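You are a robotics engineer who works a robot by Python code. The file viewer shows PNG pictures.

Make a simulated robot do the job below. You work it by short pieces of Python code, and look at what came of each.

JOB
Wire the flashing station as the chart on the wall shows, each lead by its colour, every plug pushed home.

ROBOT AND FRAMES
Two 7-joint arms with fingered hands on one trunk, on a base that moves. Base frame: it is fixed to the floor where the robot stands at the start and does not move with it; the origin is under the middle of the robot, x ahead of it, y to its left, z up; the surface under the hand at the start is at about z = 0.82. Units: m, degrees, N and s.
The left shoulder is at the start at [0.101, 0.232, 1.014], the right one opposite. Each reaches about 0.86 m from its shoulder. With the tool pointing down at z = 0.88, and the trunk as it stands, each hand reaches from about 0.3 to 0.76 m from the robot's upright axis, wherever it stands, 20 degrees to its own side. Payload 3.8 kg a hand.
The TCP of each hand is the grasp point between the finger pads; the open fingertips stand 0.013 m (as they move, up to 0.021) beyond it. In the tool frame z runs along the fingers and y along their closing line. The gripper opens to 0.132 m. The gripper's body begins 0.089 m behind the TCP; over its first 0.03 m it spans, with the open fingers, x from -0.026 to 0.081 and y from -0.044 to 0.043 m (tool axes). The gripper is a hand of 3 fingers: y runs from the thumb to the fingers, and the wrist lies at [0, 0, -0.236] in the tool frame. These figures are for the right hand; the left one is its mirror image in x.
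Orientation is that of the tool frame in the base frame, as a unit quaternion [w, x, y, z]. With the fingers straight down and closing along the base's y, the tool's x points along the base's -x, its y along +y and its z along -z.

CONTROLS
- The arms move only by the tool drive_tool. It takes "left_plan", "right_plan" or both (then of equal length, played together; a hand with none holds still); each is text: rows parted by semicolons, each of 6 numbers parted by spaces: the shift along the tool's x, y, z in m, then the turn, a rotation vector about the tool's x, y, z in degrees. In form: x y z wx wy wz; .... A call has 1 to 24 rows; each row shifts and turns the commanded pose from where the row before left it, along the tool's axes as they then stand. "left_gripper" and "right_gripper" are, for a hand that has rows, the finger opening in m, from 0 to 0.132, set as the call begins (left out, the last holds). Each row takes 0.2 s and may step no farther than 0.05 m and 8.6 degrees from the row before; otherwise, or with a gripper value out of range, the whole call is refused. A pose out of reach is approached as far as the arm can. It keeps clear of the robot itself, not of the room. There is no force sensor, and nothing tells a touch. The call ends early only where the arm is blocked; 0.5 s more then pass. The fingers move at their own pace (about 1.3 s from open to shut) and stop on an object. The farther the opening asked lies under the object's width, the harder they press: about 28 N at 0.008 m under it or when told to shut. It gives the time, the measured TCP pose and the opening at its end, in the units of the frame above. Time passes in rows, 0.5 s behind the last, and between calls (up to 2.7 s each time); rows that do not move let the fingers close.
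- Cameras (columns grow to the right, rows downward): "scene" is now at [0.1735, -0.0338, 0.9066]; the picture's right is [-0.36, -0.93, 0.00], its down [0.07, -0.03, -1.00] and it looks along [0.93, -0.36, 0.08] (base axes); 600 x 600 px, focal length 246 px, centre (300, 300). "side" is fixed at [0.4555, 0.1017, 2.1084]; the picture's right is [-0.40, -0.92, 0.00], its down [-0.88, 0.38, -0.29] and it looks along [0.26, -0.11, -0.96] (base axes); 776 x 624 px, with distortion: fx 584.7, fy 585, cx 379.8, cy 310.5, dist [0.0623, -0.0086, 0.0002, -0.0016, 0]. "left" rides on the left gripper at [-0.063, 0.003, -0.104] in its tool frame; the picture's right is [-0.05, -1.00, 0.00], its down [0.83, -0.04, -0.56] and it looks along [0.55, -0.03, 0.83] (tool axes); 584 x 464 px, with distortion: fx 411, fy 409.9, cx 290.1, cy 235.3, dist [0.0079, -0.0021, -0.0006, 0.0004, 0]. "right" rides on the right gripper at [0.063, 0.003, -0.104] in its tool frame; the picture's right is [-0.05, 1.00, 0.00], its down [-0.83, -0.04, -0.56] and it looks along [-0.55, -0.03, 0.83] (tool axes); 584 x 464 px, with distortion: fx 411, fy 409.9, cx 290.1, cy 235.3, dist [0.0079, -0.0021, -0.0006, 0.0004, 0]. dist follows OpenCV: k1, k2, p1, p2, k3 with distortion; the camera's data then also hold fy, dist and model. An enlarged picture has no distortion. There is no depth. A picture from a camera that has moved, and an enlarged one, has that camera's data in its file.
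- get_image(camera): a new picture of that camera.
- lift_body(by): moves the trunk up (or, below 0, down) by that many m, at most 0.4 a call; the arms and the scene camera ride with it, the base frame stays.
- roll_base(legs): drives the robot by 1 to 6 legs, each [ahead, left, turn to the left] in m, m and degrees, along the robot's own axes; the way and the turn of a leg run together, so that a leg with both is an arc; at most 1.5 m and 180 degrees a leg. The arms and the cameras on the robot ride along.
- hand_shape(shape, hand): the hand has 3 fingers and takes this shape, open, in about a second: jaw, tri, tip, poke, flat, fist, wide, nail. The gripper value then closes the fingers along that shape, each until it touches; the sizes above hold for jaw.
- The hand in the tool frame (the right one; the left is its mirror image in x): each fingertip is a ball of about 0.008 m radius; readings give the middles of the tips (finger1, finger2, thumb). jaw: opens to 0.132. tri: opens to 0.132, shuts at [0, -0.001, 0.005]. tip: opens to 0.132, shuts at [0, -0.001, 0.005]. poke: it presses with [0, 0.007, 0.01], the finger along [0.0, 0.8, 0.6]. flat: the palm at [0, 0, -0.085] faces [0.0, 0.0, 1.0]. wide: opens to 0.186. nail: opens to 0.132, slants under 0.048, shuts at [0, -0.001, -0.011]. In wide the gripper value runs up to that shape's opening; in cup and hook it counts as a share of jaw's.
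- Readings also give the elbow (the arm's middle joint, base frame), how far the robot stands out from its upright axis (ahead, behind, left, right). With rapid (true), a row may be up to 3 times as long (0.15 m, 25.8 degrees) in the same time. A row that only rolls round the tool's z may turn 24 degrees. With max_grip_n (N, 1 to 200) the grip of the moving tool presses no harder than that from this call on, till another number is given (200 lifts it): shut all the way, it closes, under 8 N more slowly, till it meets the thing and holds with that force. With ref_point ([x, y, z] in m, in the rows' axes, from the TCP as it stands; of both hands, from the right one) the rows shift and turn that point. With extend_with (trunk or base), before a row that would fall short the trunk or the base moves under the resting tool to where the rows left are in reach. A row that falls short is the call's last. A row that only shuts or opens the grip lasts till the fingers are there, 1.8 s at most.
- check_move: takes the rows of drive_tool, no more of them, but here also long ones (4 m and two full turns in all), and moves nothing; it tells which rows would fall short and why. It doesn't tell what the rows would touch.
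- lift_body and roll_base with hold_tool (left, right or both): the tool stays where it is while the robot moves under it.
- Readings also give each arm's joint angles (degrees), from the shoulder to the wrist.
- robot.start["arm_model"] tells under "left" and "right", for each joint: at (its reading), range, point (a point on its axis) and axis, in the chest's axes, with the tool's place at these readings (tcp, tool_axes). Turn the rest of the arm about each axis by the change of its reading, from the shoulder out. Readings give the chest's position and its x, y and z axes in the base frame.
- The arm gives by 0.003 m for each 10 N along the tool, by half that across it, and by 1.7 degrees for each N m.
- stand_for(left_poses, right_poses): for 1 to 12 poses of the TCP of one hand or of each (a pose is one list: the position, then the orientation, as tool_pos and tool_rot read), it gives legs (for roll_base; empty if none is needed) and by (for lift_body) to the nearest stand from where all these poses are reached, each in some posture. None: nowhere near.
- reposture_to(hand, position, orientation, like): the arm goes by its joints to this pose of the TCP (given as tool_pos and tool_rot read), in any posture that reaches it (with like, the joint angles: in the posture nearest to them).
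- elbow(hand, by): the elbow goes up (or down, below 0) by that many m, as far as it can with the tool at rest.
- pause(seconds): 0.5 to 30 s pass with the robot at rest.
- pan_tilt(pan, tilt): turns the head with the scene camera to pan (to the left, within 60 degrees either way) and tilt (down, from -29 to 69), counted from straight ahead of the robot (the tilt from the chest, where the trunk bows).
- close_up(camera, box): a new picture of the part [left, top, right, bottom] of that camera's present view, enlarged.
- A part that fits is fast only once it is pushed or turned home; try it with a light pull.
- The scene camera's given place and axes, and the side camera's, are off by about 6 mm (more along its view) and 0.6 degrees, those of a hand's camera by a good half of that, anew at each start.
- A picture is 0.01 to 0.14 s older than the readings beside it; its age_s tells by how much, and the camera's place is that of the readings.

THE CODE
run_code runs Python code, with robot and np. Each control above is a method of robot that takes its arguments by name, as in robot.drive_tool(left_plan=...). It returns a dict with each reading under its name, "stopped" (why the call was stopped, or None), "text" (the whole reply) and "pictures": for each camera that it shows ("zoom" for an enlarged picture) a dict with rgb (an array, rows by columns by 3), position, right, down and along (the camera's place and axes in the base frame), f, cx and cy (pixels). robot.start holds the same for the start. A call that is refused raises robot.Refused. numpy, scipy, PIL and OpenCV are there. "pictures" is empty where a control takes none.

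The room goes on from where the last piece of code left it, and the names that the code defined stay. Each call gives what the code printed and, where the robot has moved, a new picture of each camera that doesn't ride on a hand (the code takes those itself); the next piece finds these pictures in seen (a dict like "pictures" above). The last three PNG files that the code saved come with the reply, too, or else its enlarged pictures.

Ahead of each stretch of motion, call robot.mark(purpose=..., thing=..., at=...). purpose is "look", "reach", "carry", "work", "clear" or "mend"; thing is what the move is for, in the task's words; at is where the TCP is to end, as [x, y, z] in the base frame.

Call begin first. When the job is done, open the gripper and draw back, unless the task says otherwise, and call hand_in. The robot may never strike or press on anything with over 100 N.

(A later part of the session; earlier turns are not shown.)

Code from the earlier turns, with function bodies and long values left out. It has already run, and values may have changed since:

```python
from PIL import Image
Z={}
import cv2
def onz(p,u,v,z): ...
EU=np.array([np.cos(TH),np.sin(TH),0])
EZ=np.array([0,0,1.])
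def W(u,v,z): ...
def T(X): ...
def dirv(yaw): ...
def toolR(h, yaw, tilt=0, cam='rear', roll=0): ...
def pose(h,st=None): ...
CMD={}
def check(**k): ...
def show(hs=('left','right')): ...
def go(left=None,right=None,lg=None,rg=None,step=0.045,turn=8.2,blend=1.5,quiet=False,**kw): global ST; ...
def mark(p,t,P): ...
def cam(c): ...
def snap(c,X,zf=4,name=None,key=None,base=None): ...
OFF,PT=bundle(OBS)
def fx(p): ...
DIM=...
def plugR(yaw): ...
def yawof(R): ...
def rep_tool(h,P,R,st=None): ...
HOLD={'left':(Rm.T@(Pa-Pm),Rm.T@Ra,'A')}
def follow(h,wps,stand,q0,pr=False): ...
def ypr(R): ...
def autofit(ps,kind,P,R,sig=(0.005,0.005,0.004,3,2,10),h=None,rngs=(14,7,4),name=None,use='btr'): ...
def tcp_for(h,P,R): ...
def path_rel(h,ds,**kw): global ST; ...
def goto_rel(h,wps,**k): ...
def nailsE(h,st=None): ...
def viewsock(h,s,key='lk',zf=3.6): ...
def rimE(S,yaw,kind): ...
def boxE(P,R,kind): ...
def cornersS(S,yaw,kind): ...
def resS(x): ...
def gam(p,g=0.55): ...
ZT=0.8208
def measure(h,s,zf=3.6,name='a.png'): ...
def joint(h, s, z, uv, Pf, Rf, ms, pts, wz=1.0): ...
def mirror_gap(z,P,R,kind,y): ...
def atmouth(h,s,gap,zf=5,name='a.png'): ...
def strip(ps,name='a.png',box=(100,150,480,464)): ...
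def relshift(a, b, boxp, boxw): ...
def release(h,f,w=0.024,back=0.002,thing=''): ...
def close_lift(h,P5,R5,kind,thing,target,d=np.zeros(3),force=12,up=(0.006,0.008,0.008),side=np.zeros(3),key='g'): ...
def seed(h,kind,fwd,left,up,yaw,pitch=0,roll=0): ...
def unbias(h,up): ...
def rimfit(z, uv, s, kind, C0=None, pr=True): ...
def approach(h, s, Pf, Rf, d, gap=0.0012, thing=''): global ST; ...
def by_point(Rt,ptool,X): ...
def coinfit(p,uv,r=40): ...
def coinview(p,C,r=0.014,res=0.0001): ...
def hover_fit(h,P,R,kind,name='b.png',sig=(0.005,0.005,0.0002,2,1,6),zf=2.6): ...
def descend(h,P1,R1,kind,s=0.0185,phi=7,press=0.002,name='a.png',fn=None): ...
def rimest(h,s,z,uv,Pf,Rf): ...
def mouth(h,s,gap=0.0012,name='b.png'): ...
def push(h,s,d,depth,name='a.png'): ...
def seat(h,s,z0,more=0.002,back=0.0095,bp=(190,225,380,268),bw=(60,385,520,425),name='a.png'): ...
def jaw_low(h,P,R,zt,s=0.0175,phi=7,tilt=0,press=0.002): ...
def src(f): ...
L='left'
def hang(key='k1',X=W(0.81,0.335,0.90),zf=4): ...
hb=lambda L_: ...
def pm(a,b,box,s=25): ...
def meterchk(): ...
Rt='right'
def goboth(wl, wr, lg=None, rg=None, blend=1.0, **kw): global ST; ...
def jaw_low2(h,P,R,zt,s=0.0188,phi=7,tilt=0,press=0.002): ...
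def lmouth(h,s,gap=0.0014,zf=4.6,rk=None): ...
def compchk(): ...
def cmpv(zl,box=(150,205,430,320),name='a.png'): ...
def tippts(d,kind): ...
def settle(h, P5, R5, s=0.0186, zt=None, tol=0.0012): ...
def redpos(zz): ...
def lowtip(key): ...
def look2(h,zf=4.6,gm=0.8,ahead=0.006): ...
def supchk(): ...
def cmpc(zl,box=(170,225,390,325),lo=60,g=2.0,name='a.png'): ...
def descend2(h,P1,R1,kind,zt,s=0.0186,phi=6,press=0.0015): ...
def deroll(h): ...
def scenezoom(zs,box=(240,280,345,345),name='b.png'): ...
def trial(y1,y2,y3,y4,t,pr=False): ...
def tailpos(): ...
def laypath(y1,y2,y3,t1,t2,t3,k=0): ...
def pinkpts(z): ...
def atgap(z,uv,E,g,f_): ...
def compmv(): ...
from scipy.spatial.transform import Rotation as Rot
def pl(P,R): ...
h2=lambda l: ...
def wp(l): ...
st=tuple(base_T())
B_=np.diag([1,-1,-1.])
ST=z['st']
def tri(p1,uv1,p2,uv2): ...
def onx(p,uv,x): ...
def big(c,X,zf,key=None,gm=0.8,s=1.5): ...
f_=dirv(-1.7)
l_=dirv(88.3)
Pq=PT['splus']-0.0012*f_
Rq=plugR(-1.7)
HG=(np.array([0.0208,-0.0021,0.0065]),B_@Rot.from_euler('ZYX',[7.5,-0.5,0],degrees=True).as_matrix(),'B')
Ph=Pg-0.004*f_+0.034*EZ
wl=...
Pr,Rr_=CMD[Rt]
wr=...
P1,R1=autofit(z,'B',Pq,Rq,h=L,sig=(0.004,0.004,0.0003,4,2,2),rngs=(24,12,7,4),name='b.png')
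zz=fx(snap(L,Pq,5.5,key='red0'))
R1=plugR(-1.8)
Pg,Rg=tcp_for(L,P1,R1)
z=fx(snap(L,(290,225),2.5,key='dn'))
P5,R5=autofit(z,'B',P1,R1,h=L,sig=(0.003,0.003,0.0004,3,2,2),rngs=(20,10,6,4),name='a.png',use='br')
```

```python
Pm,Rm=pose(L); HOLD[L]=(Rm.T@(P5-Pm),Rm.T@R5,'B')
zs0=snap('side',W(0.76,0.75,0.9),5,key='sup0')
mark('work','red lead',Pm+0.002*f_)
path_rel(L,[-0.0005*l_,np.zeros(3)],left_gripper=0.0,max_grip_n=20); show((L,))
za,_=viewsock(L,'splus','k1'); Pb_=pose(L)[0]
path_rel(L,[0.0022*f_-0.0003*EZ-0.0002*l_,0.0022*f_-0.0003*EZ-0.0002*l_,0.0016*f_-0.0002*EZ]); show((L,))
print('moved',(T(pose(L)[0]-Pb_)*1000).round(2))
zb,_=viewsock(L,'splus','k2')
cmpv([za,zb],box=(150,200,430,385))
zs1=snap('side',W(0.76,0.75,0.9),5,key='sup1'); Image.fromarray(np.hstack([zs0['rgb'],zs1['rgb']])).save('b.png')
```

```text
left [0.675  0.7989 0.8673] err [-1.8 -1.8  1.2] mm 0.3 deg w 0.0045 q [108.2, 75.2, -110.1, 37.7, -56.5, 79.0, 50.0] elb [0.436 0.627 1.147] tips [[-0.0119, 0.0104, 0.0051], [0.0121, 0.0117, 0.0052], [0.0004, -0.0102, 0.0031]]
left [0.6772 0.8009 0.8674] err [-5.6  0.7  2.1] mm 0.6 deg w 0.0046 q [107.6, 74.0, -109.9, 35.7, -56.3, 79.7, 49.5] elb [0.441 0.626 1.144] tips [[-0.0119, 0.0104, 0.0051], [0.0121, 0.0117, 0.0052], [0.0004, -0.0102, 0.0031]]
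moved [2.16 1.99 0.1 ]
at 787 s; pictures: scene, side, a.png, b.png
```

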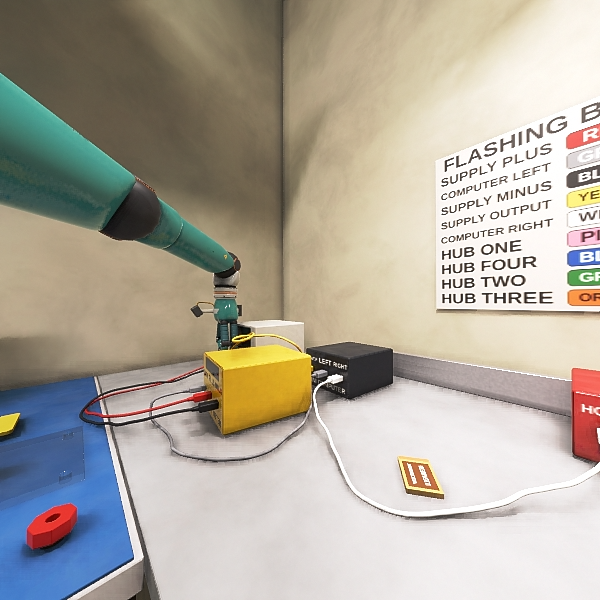

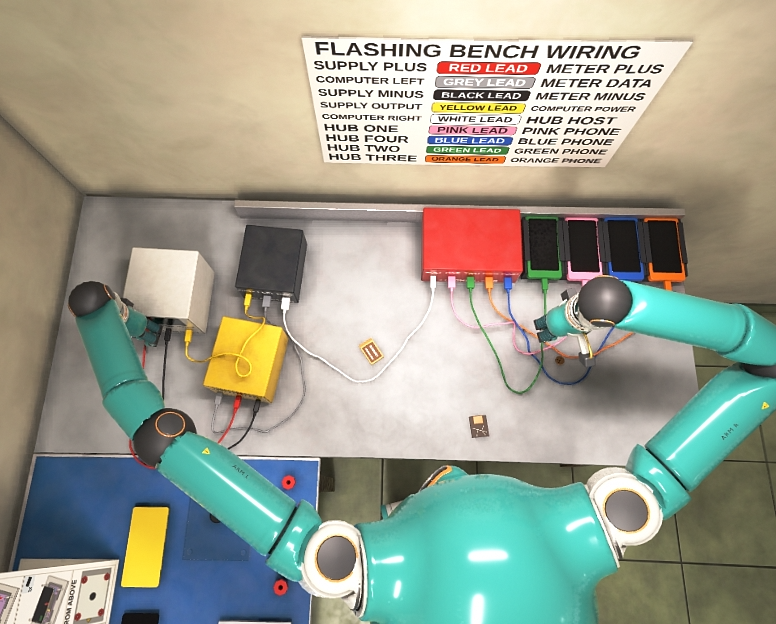

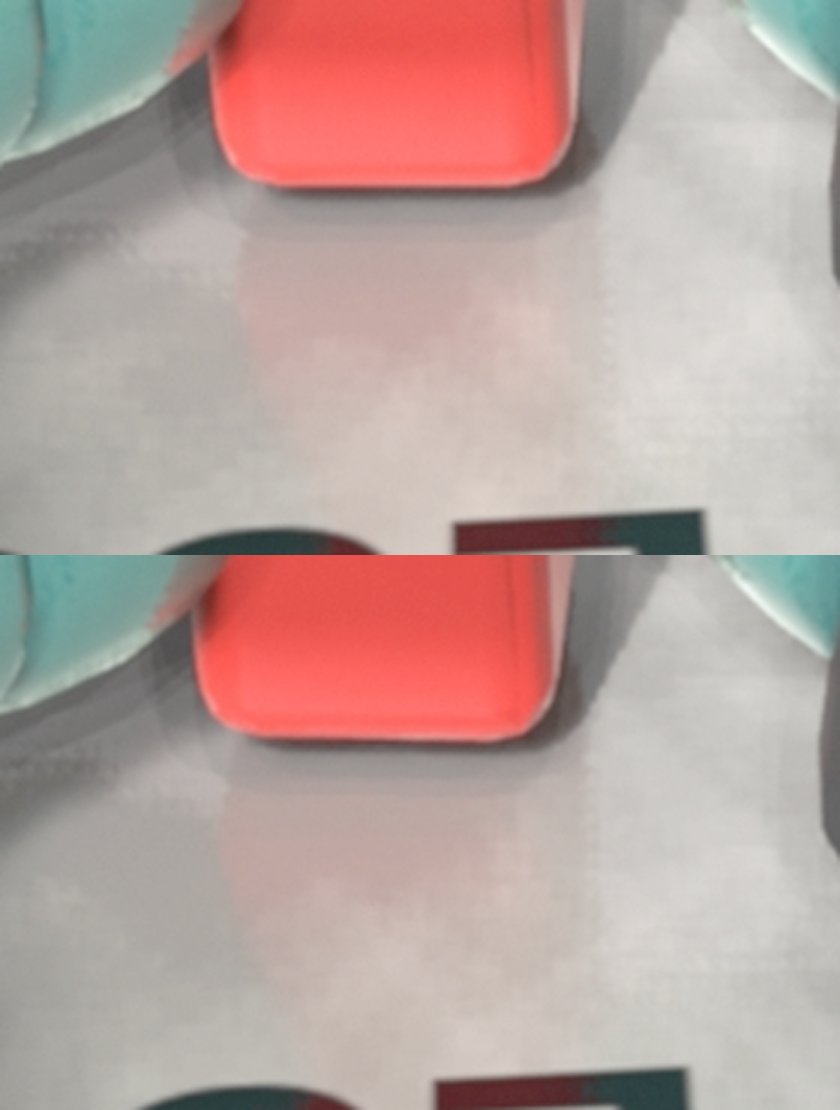

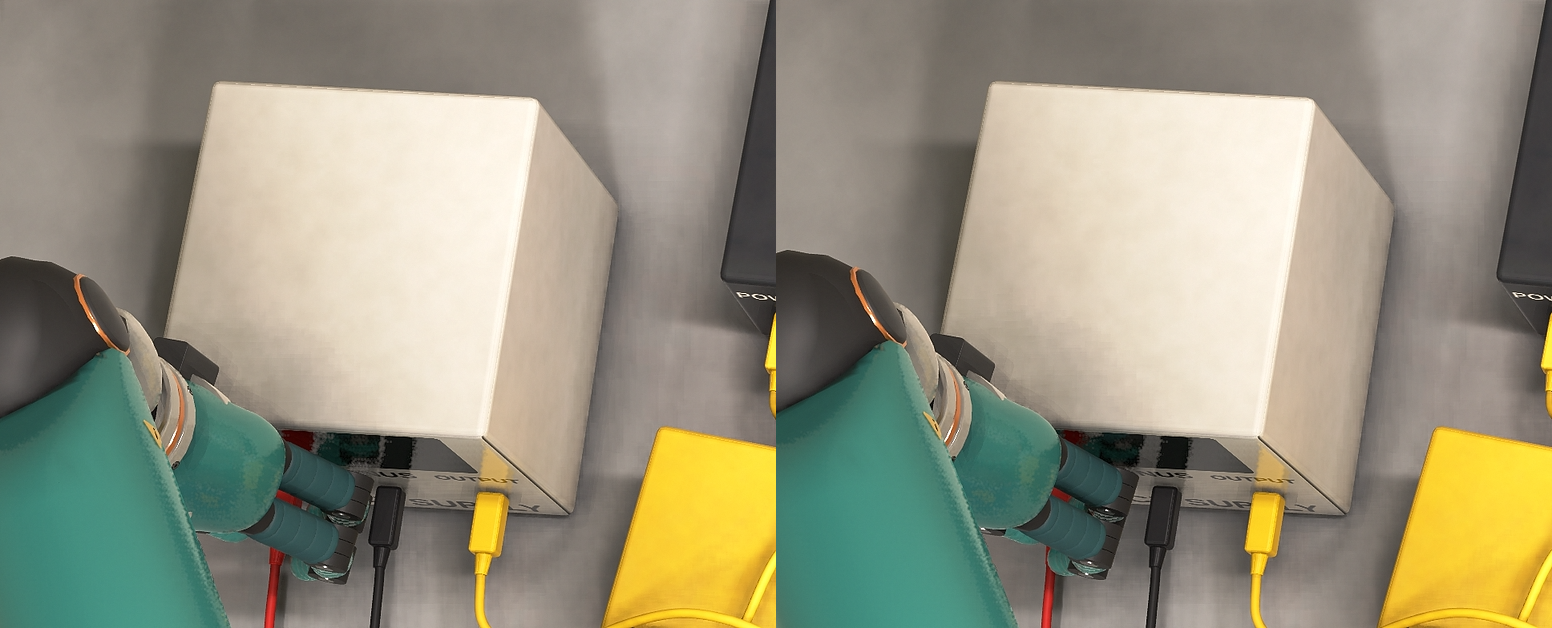

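```python
Pb_=pose(L)[0]
path_rel(L,[0.0006*f_-0.0018*l_-0.0003*EZ,0.0016*f_-0.0008*l_-0.0003*EZ]); show((L,))
print('moved',(T(pose(L)[0]-Pb_)*1000).round(2))
zc,_=viewsock(L,'splus','k3')
cmpv([za,zb,zc],box=(150,225,430,385))
zs1=snap('side',W(0.76,0.75,0.9),5,key='sup1'); print([pm(zs0['rgb'],zs1['rgb'],bx) for bx in [(195,70,245,115),(510,85,560,125),(460,415,510,455)]])
```

```text
left [0.6788 0.7992 0.8672] err [-6.2  1.7  2.5] mm 0.7 deg w 0.0048 q [107.9, 74.1, -110.0, 36.1, -56.6, 79.5, 50.0] elb [0.442 0.629 1.145] tips [[-0.0119, 0.0104, 0.0051], [0.0121, 0.0117, 0.0052], [0.0004, -0.0102, 0.0031]]
moved [ 1.56 -1.7  -0.2 ]
[(np.int64(0), np.int64(0), 1.0), (np.int64(0), np.int64(0), 1.0), (np.int64(0), np.int64(0), 1.0)]
at 791 s; pictures: scene, side, a.png
```

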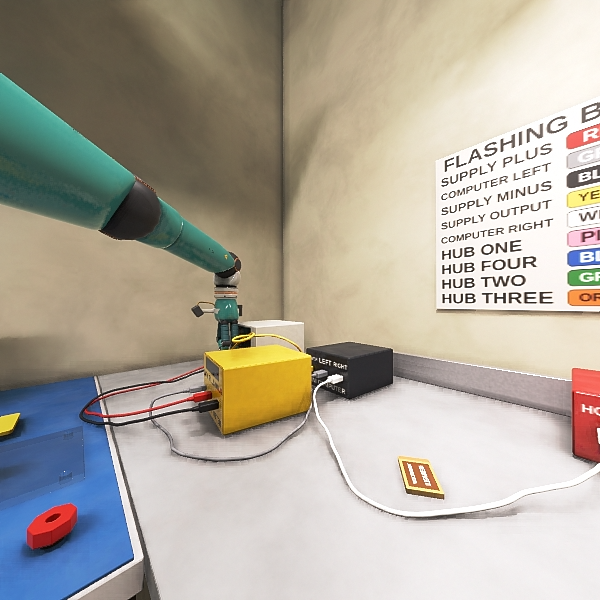

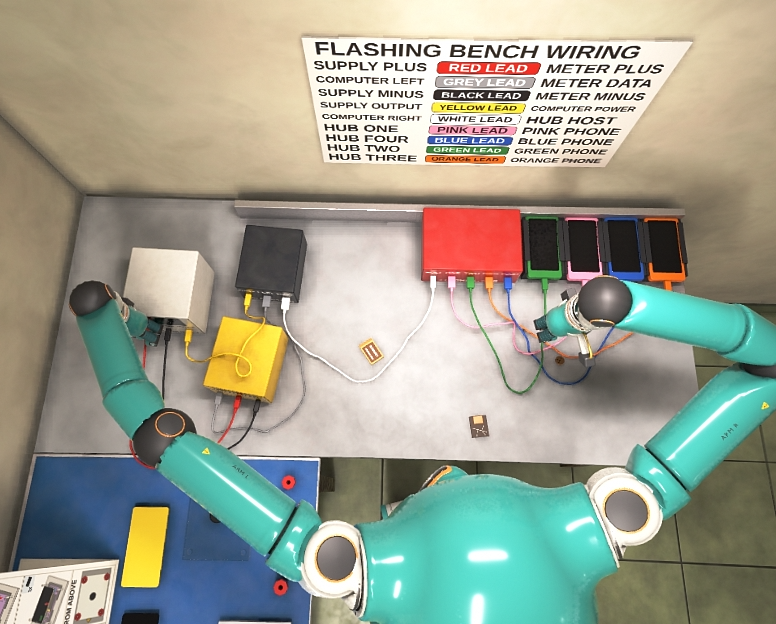

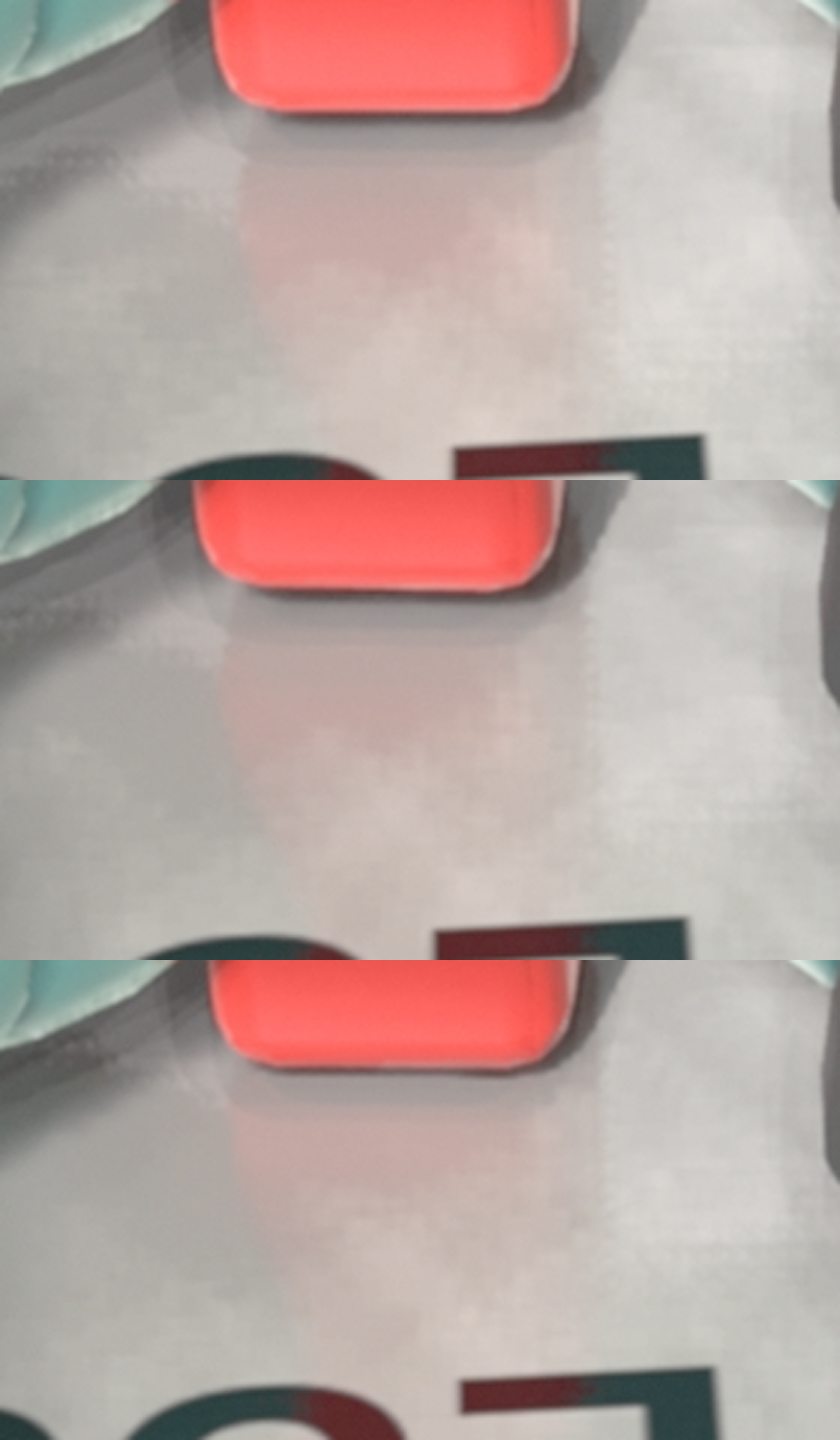

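```python
Pb_=pose(L)[0]
path_rel(L,[0.0017*f_-0.0007*l_]); show((L,))
print('moved',(T(pose(L)[0]-Pb_)*1000).round(2))
zd,_=viewsock(L,'splus','k4')
cmpv([za,zc,zd],box=(150,225,430,385))
zs1=snap('side',W(0.76,0.75,0.9),5,key='sup1'); print([pm(zs0['rgb'],zs1['rgb'],bx) for bx in [(195,70,245,115),(510,85,560,125),(460,415,510,455)]])
```

```text
left [0.679  0.7991 0.8673] err [-7.6  2.3  2.6] mm 0.9 deg w 0.0048 q [107.7, 73.7, -110.0, 35.5, -56.6, 79.8, 49.9] elb [0.447 0.626 1.144] tips [[-0.0119, 0.0104, 0.0051], [0.0121, 0.0117, 0.0052], [0.0004, -0.0102, 0.0031]]
moved [ 0.27 -0.1   0.1 ]
[(np.int64(0), np.int64(0), 1.0), (np.int64(0), np.int64(0), 1.0), (np.int64(0), np.int64(0), 1.0)]
at 794 s; pictures: scene, side, a.png
```

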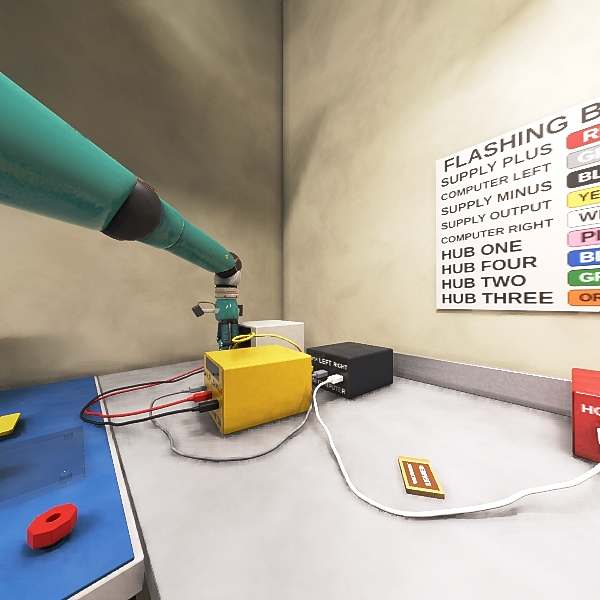

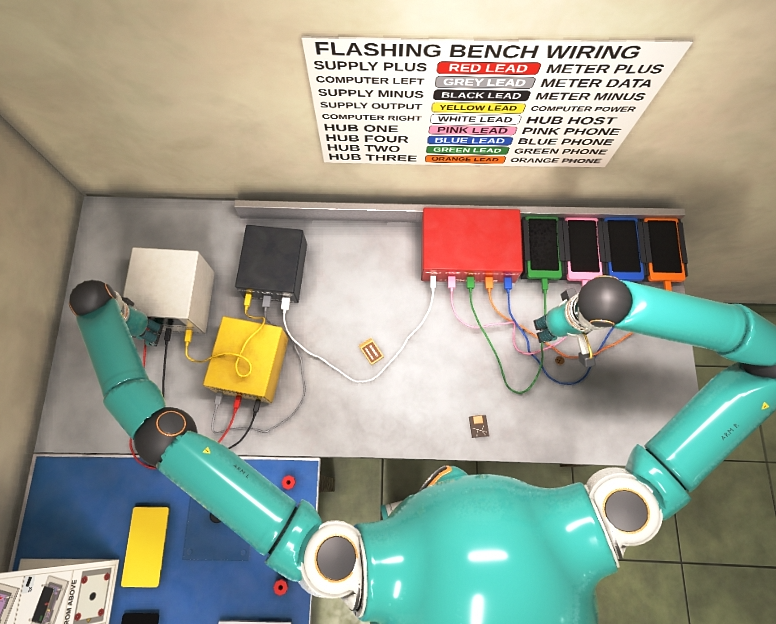

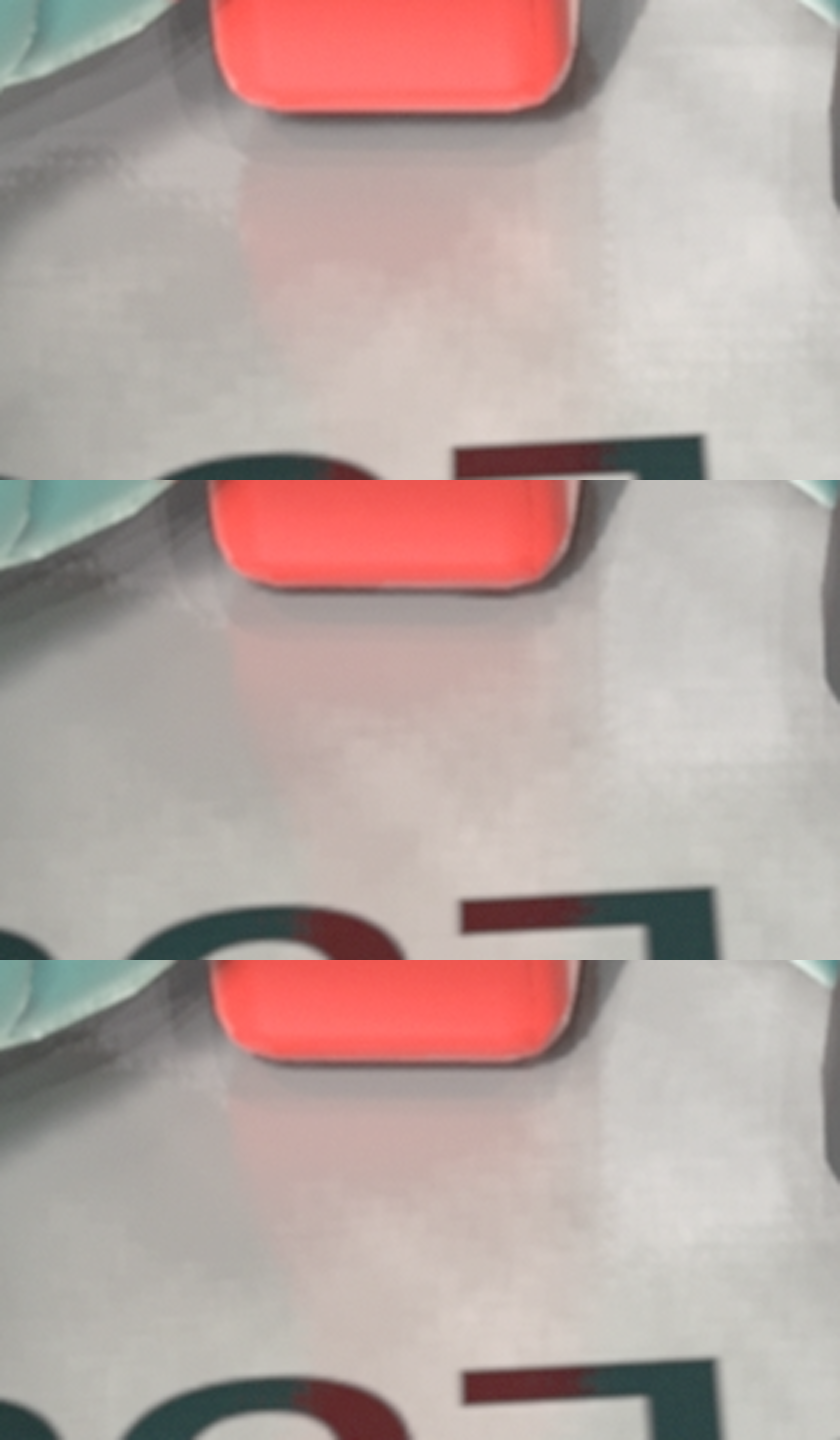

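```python
Pb_=pose(L)[0]
path_rel(L,[-0.004*f_+0.002*l_+0.0007*EZ,-0.004*f_+0.0015*l_+0.0006*EZ,-0.003*f_]); show((L,))
print('moved',(T(pose(L)[0]-Pb_)*1000).round(2))
ze,_=viewsock(L,'splus','k5')
cmpv([zd,ze],box=(150,225,430,385))
```

```text
left [0.6781 0.7994 0.8677] err [ 2.4 -1.2  1.7] mm 0.3 deg w 0.0048 q [108.1, 75.4, -109.9, 38.0, -56.7, 78.8, 50.1] elb [0.438 0.629 1.148] tips [[-0.0119, 0.0104, 0.0051], [0.0121, 0.0117, 0.0052], [0.0004, -0.0102, 0.0031]]
moved [-0.89  0.25  0.4 ]
at 797 s; pictures: scene, side, a.png
```

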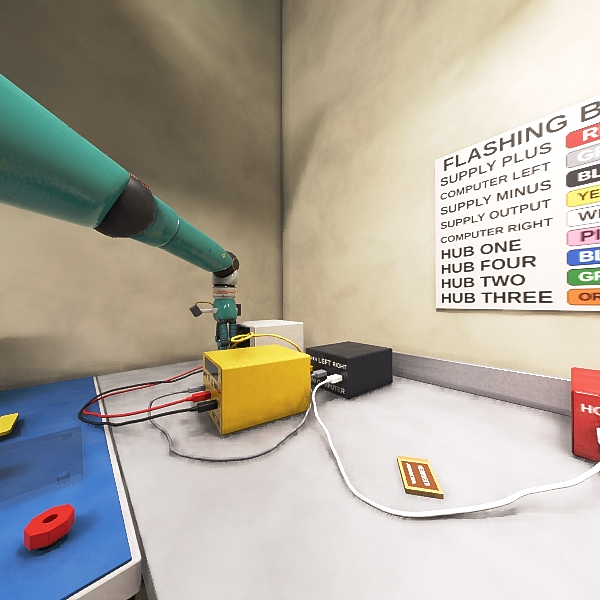

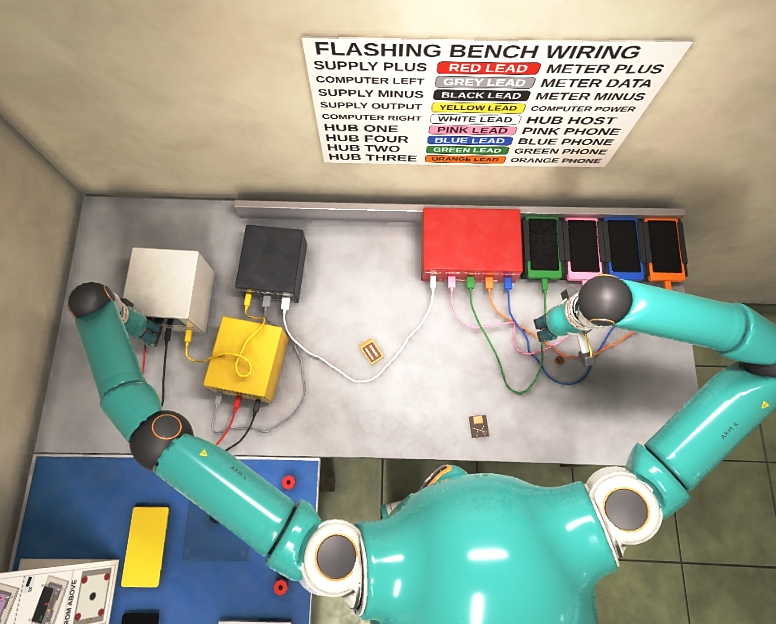

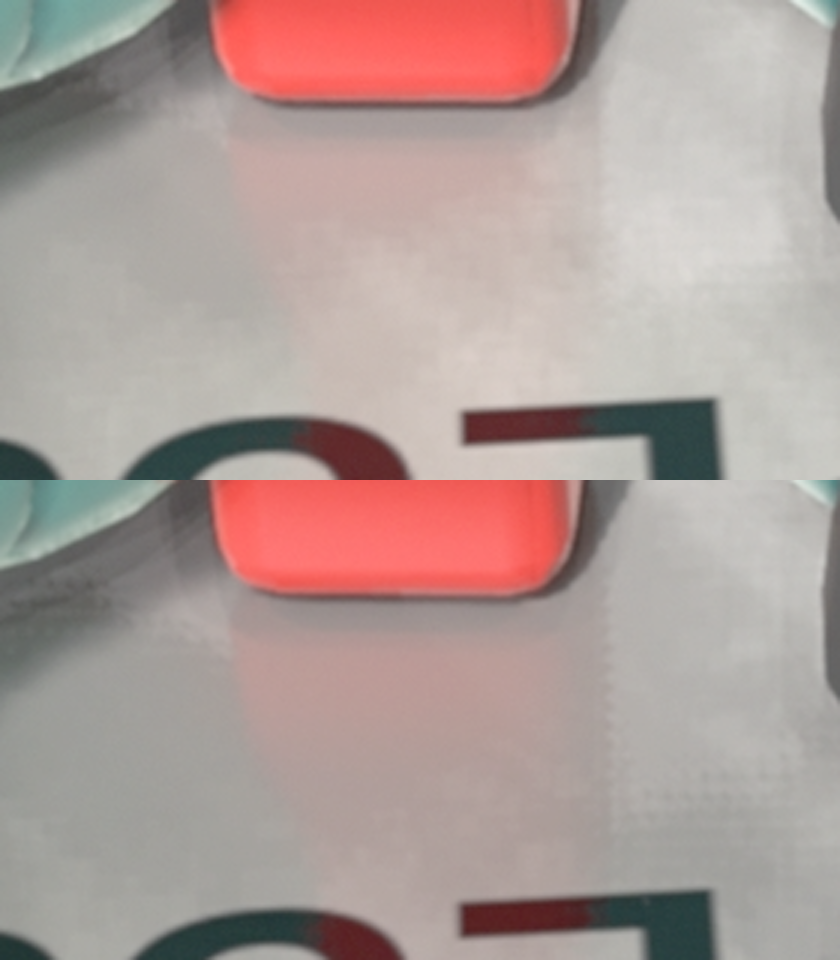

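```python
Pc,Rc=release(L,f_,w=0.02,back=0.002,thing='red lead')
go(left=[(Pc-0.001*f_+[0,0,0.022],Rc,0.012),(Pc-0.025*f_+[0,0,0.10],Rc,0.035)],blend=0.5)
z=snap('side',W(0.69,0.755,0.861),12,key='fin_s3'); Image.fromarray(cv2.resize(gam(z,0.8)['rgb'],None,fx=1.6,fy=1.6,interpolation=cv2.INTER_CUBIC)).save('a.png')
zc_=snap('side',PT['cleft']-0.008*EU,6,key='fc6')
# rectify the computer's front onto the plane of the plugs' tops
fc=dirv(-4.5); lc=dirv(85.5); O=PT['cleft'].copy(); O[2]=0.865
uu,vv=np.meshgrid(np.arange(0.012,-0.036,-0.00005),np.arange(0.06,-0.06,-0.0001),indexing='ij')
X=O+uu[...,None]*fc+vv[...,None]*lc; Xc=(X-zc_['position']); d=Xc@zc_['along']
mx=(zc_['cx']+zc_['f']*(Xc@zc_['right'])/d).astype(np.float32); my=(zc_['cy']+zc_['f']*(Xc@zc_['down'])/d).astype(np.float32)
im=cv2.remap(gam(zc_,0.7)['rgb'],mx,my,cv2.INTER_CUBIC); Image.fromarray(im).save('b.png'); IMC=im
```

```text
rows 5 clock 799.2
left [0.6523 0.8036 0.9679] err [-0.5  2.3  1.9] mm 0.2 deg w 0.0204 q [120.8, 81.9, -109.6, 41.9, -63.3, 89.6, 51.4] elb [0.41  0.636 1.197] tips [[-0.0119, 0.0175, 0.0061], [0.0119, 0.0183, 0.0048], [0.0002, -0.0192, 0.0043]]
at 800 s; pictures: scene, side, a.png, b.png
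```

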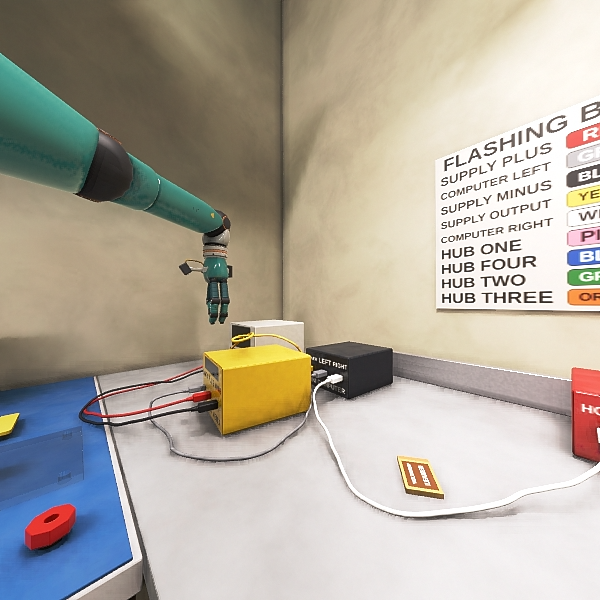

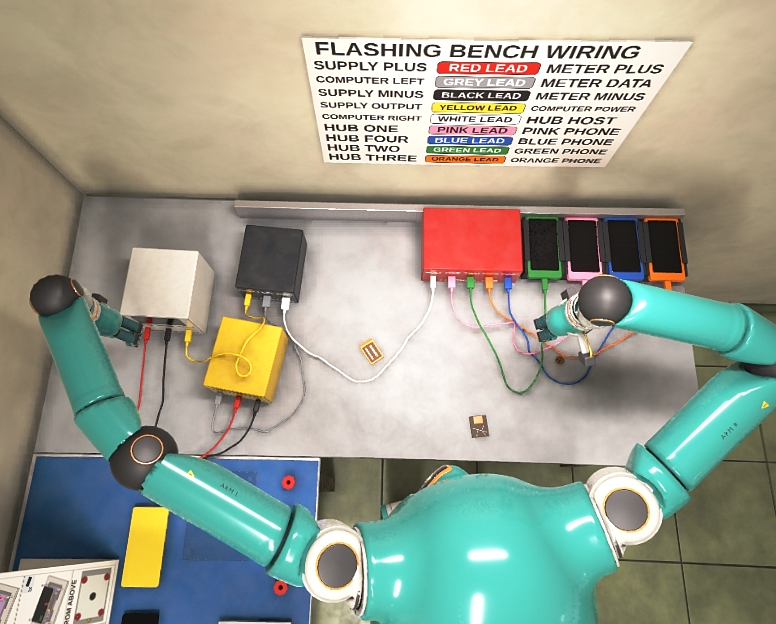

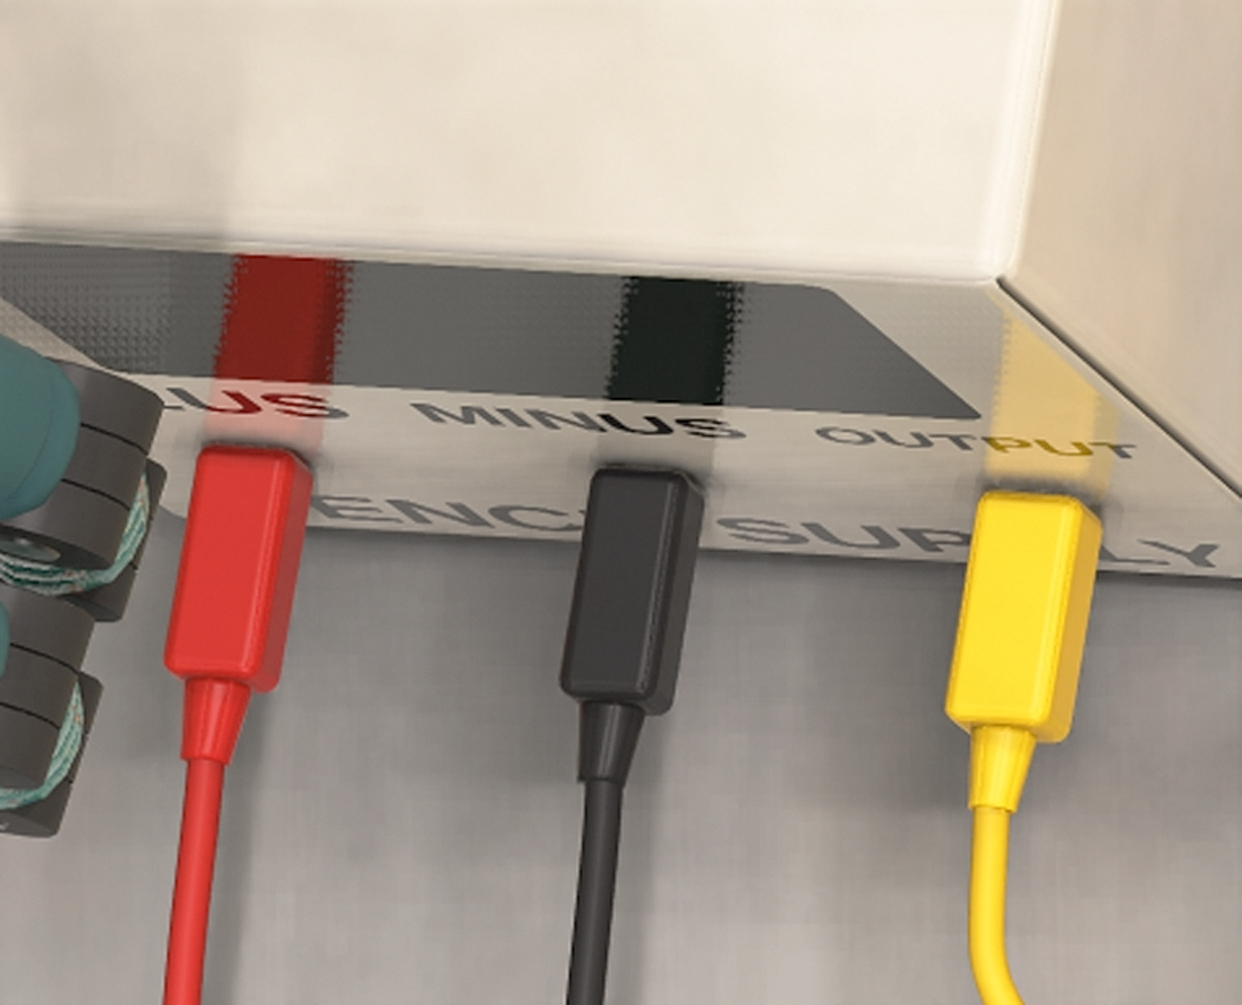

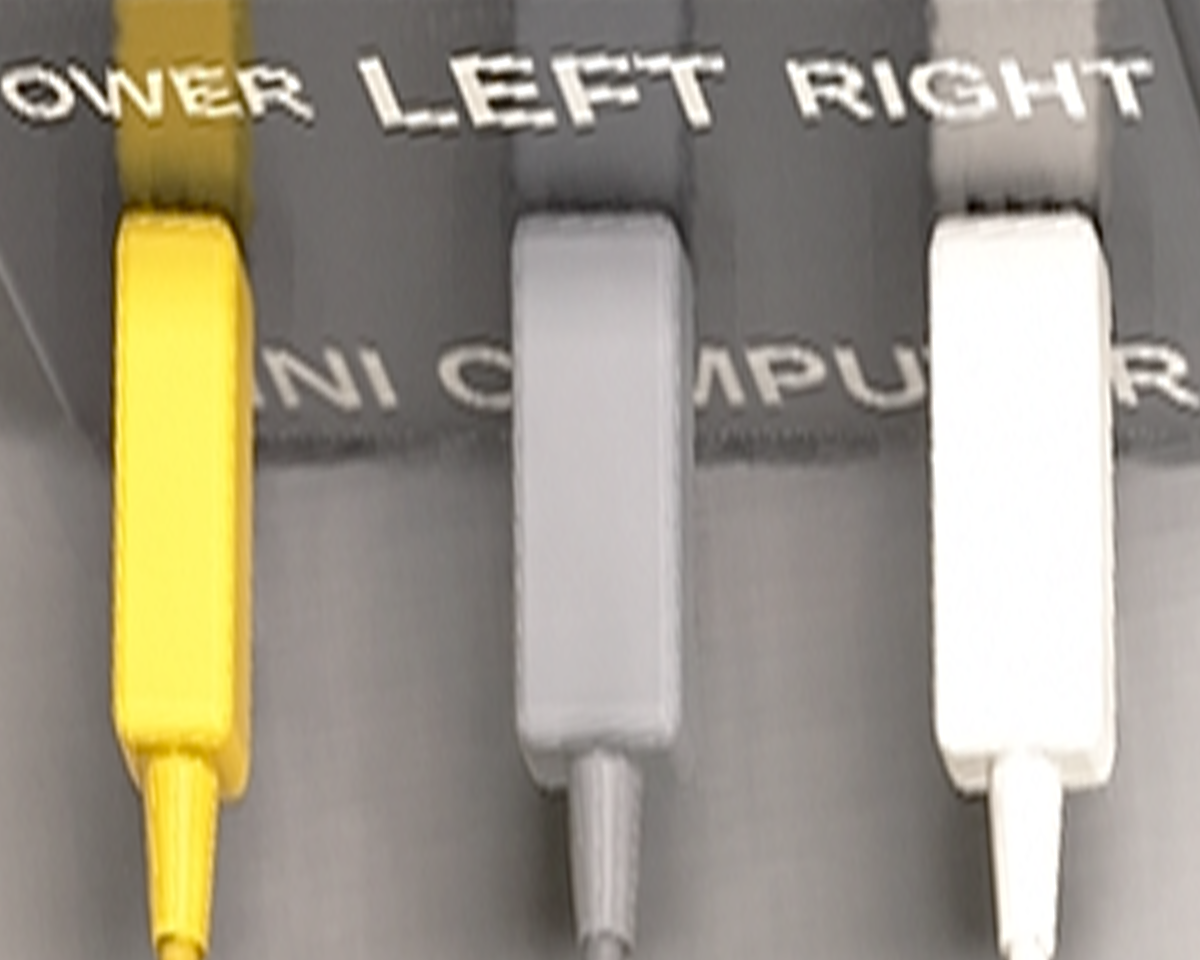

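```python
def rect(z,O,yaw,h,v0,v1,u0=0.022,u1=-0.034,du=0.00005,dv=0.0001,gm=0.7):
    fc=dirv(yaw); lc=dirv(yaw+90); O=O.copy(); O[2]=h
    uu,vv=np.meshgrid(np.arange(u0,u1,-du),np.arange(v0,v1,-dv),indexing='ij')
    X=O+uu[...,None]*fc+vv[...,None]*lc; Xc=(X-z['position']); d=Xc@z['along']
    mx=(z['cx']+z['f']*(Xc@z['right'])/d).astype(np.float32); my=(z['cy']+z['f']*(Xc@z['down'])/d).astype(np.float32)
    return cv2.remap(gam(z,gm)['rgb'],mx,my,cv2.INTER_CUBIC)
z=Z['fin_s3']
a=onz(z,0,243/1.6,0.942); b=onz(z,990/1.6,281/1.6,0.942); e=T(a-b); y1=np.degrees(np.arctan2(e[1],e[0]))-90
a=onz(z,310/1.6,528/1.6,ZT+0.002); b=onz(z,1240/1.6,577/1.6,ZT+0.002); e=T(a-b); y2=np.degrees(np.arctan2(e[1],e[0]))-90; print(y1,y2,DIM)
im=rect(z,PT['sminus'],(y1+y2)/2,0.8665,0.062,-0.066,u0=0.014,u1=-0.04)
for y in range(0,im.shape[0],100): im[y,::6]=(0,255,0)
Image.fromarray(im).save('a.png')
```

```text
-1.0041528111290319 -1.8240649181692845 {'C': {'L': 0.026, 'W': 0.013, 'H': 0.009, 'Lt': 0.007, 'Wt': 0.0083, 'Ht': 0.0026}, 'A': {'L': 0.026, 'W': 0.017, 'H': 0.01, 'Lt': 0.01, 'Wt': 0.012, 'Ht': 0.0045}, 'B': {'L': 0.026, 'W': 0.011, 'H': 0.011, 'Lt': 0.0138, 'Wt': 0.0038, 'Ht': 0.004}, 'D': {'L': 0.026, 'W': 0.012, 'H': 0.012, 'Lt': 0.0097, 'Wt': 0.0055, 'Ht': 0.0055, 'c': 0.0025, 're': 0.0016}}
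at 800 s; pictures: a.png
```

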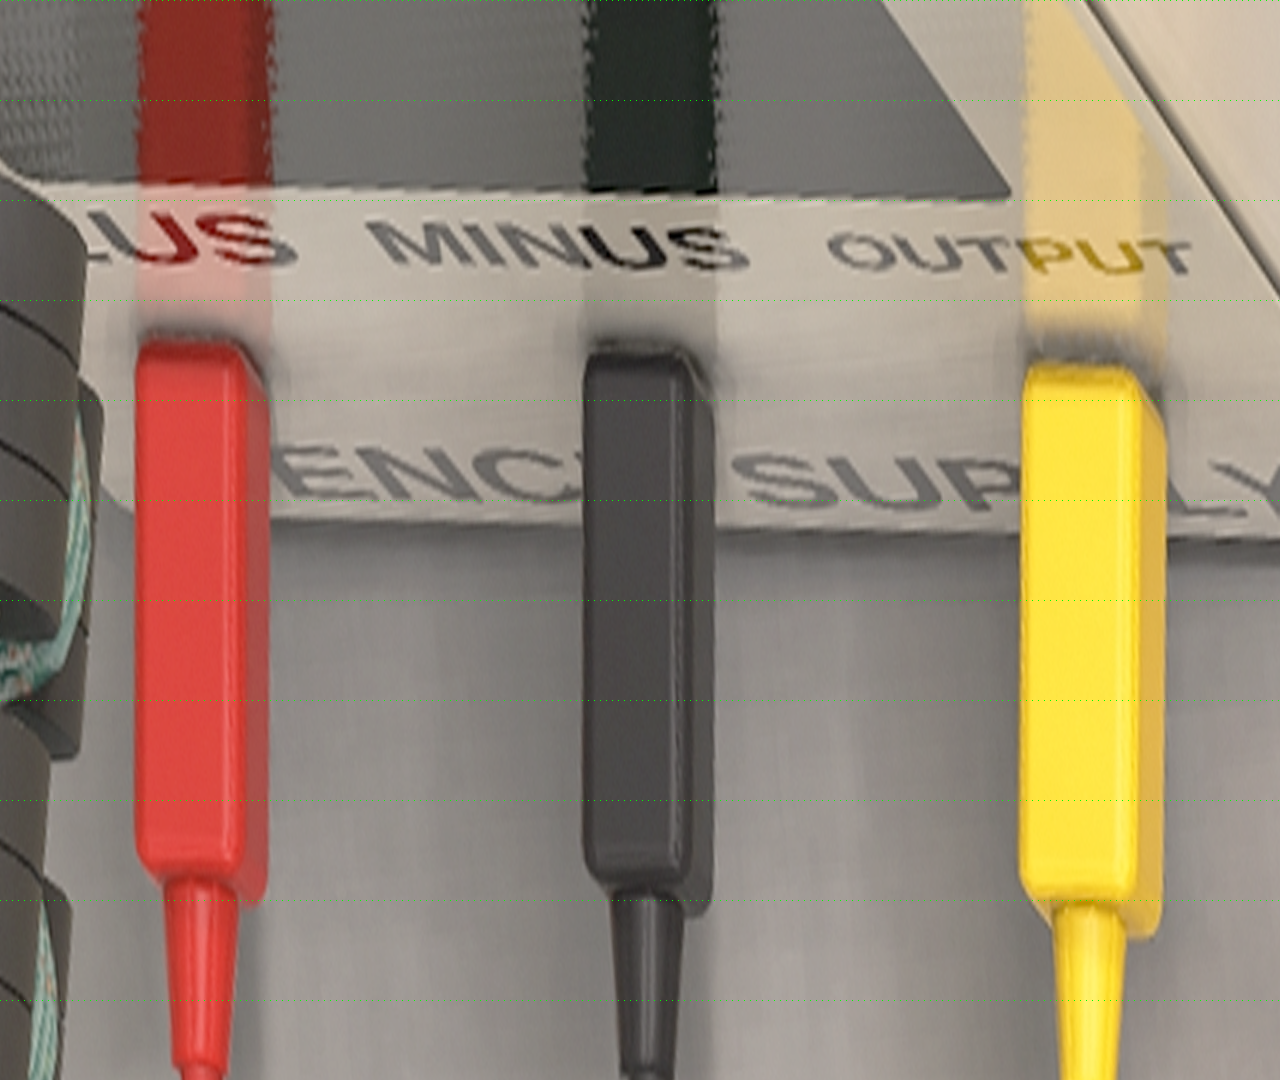

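```python
wl=[(W(0.60,0.76,1.04),toolR(L,-6,5)),(W(0.53,0.66,1.10),toolR(L,0,12))]
wr=[(W(0.62,-0.12,1.11),toolR(Rt,10,10))]
r=check(left=wl,right=wr)
if 'every row' in r['text']:
    mark('clear','flashing station',wl[-1][0])
    goboth(wl,wr,lg=0.08,rg=0.08)
p0=robot.start['pictures']['side']; p1=cam('side')
Image.fromarray(np.hstack([p0['rgb'],p1['rgb']])).save('a.png')
z=snap('side',(500,100),1.9); Image.fromarray(z['rgb']).save('b.png')
z=snap('side',W(0.72,-0.05,0.83),2.4,key='fin_r'); Image.fromarray(cv2.resize(z['rgb'],None,fx=1.5,fy=1.5,interpolation=cv2.INTER_CUBIC)).save('c.png')
```

```text
N 7 every row is in reach
left fingertips at the last pose, as now bent (base frame): [[0.74, 0.364, 1.093], [0.761, 0.354, 1.099], [0.766, 0.393, 1.098]]
right fingertips at the last pose, as now bent (base frame): [[0.502, -0.363, 1.104], [0.525, -0.369, 1.108], [0.511, -0.372, 1.108]]
rows 7
left [0.5315 0.6573 1.1041] err [ 1.5 -2.7  4.1] mm 0.5 deg w 0.0799 q [149.2, 117.2, -95.9, 103.9, -73.6, 104.6, 97.9] elb [0.219 0.667 1.193] tips [[-0.012, 0.0477, 0.0047], [0.0122, 0.0483, 0.006], [-0.0003, -0.0494, 0.0038]]
right [ 0.6206 -0.1183  1.1081] err [ 0.6  1.7 -1.9] mm 0.2 deg w 0.0799 q [120.8, 105.6, -52.1, 129.4, 123.1, -105.2, -29.2] elb [ 0.483 -0.381  1.22 ] tips [[0.0127, 0.0479, 0.0059], [-0.0114, 0.0475, 0.0056], [0.0005, -0.0494, 0.0038]]
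at 804 s; pictures: scene, side, a.png, b.png, c.png
```

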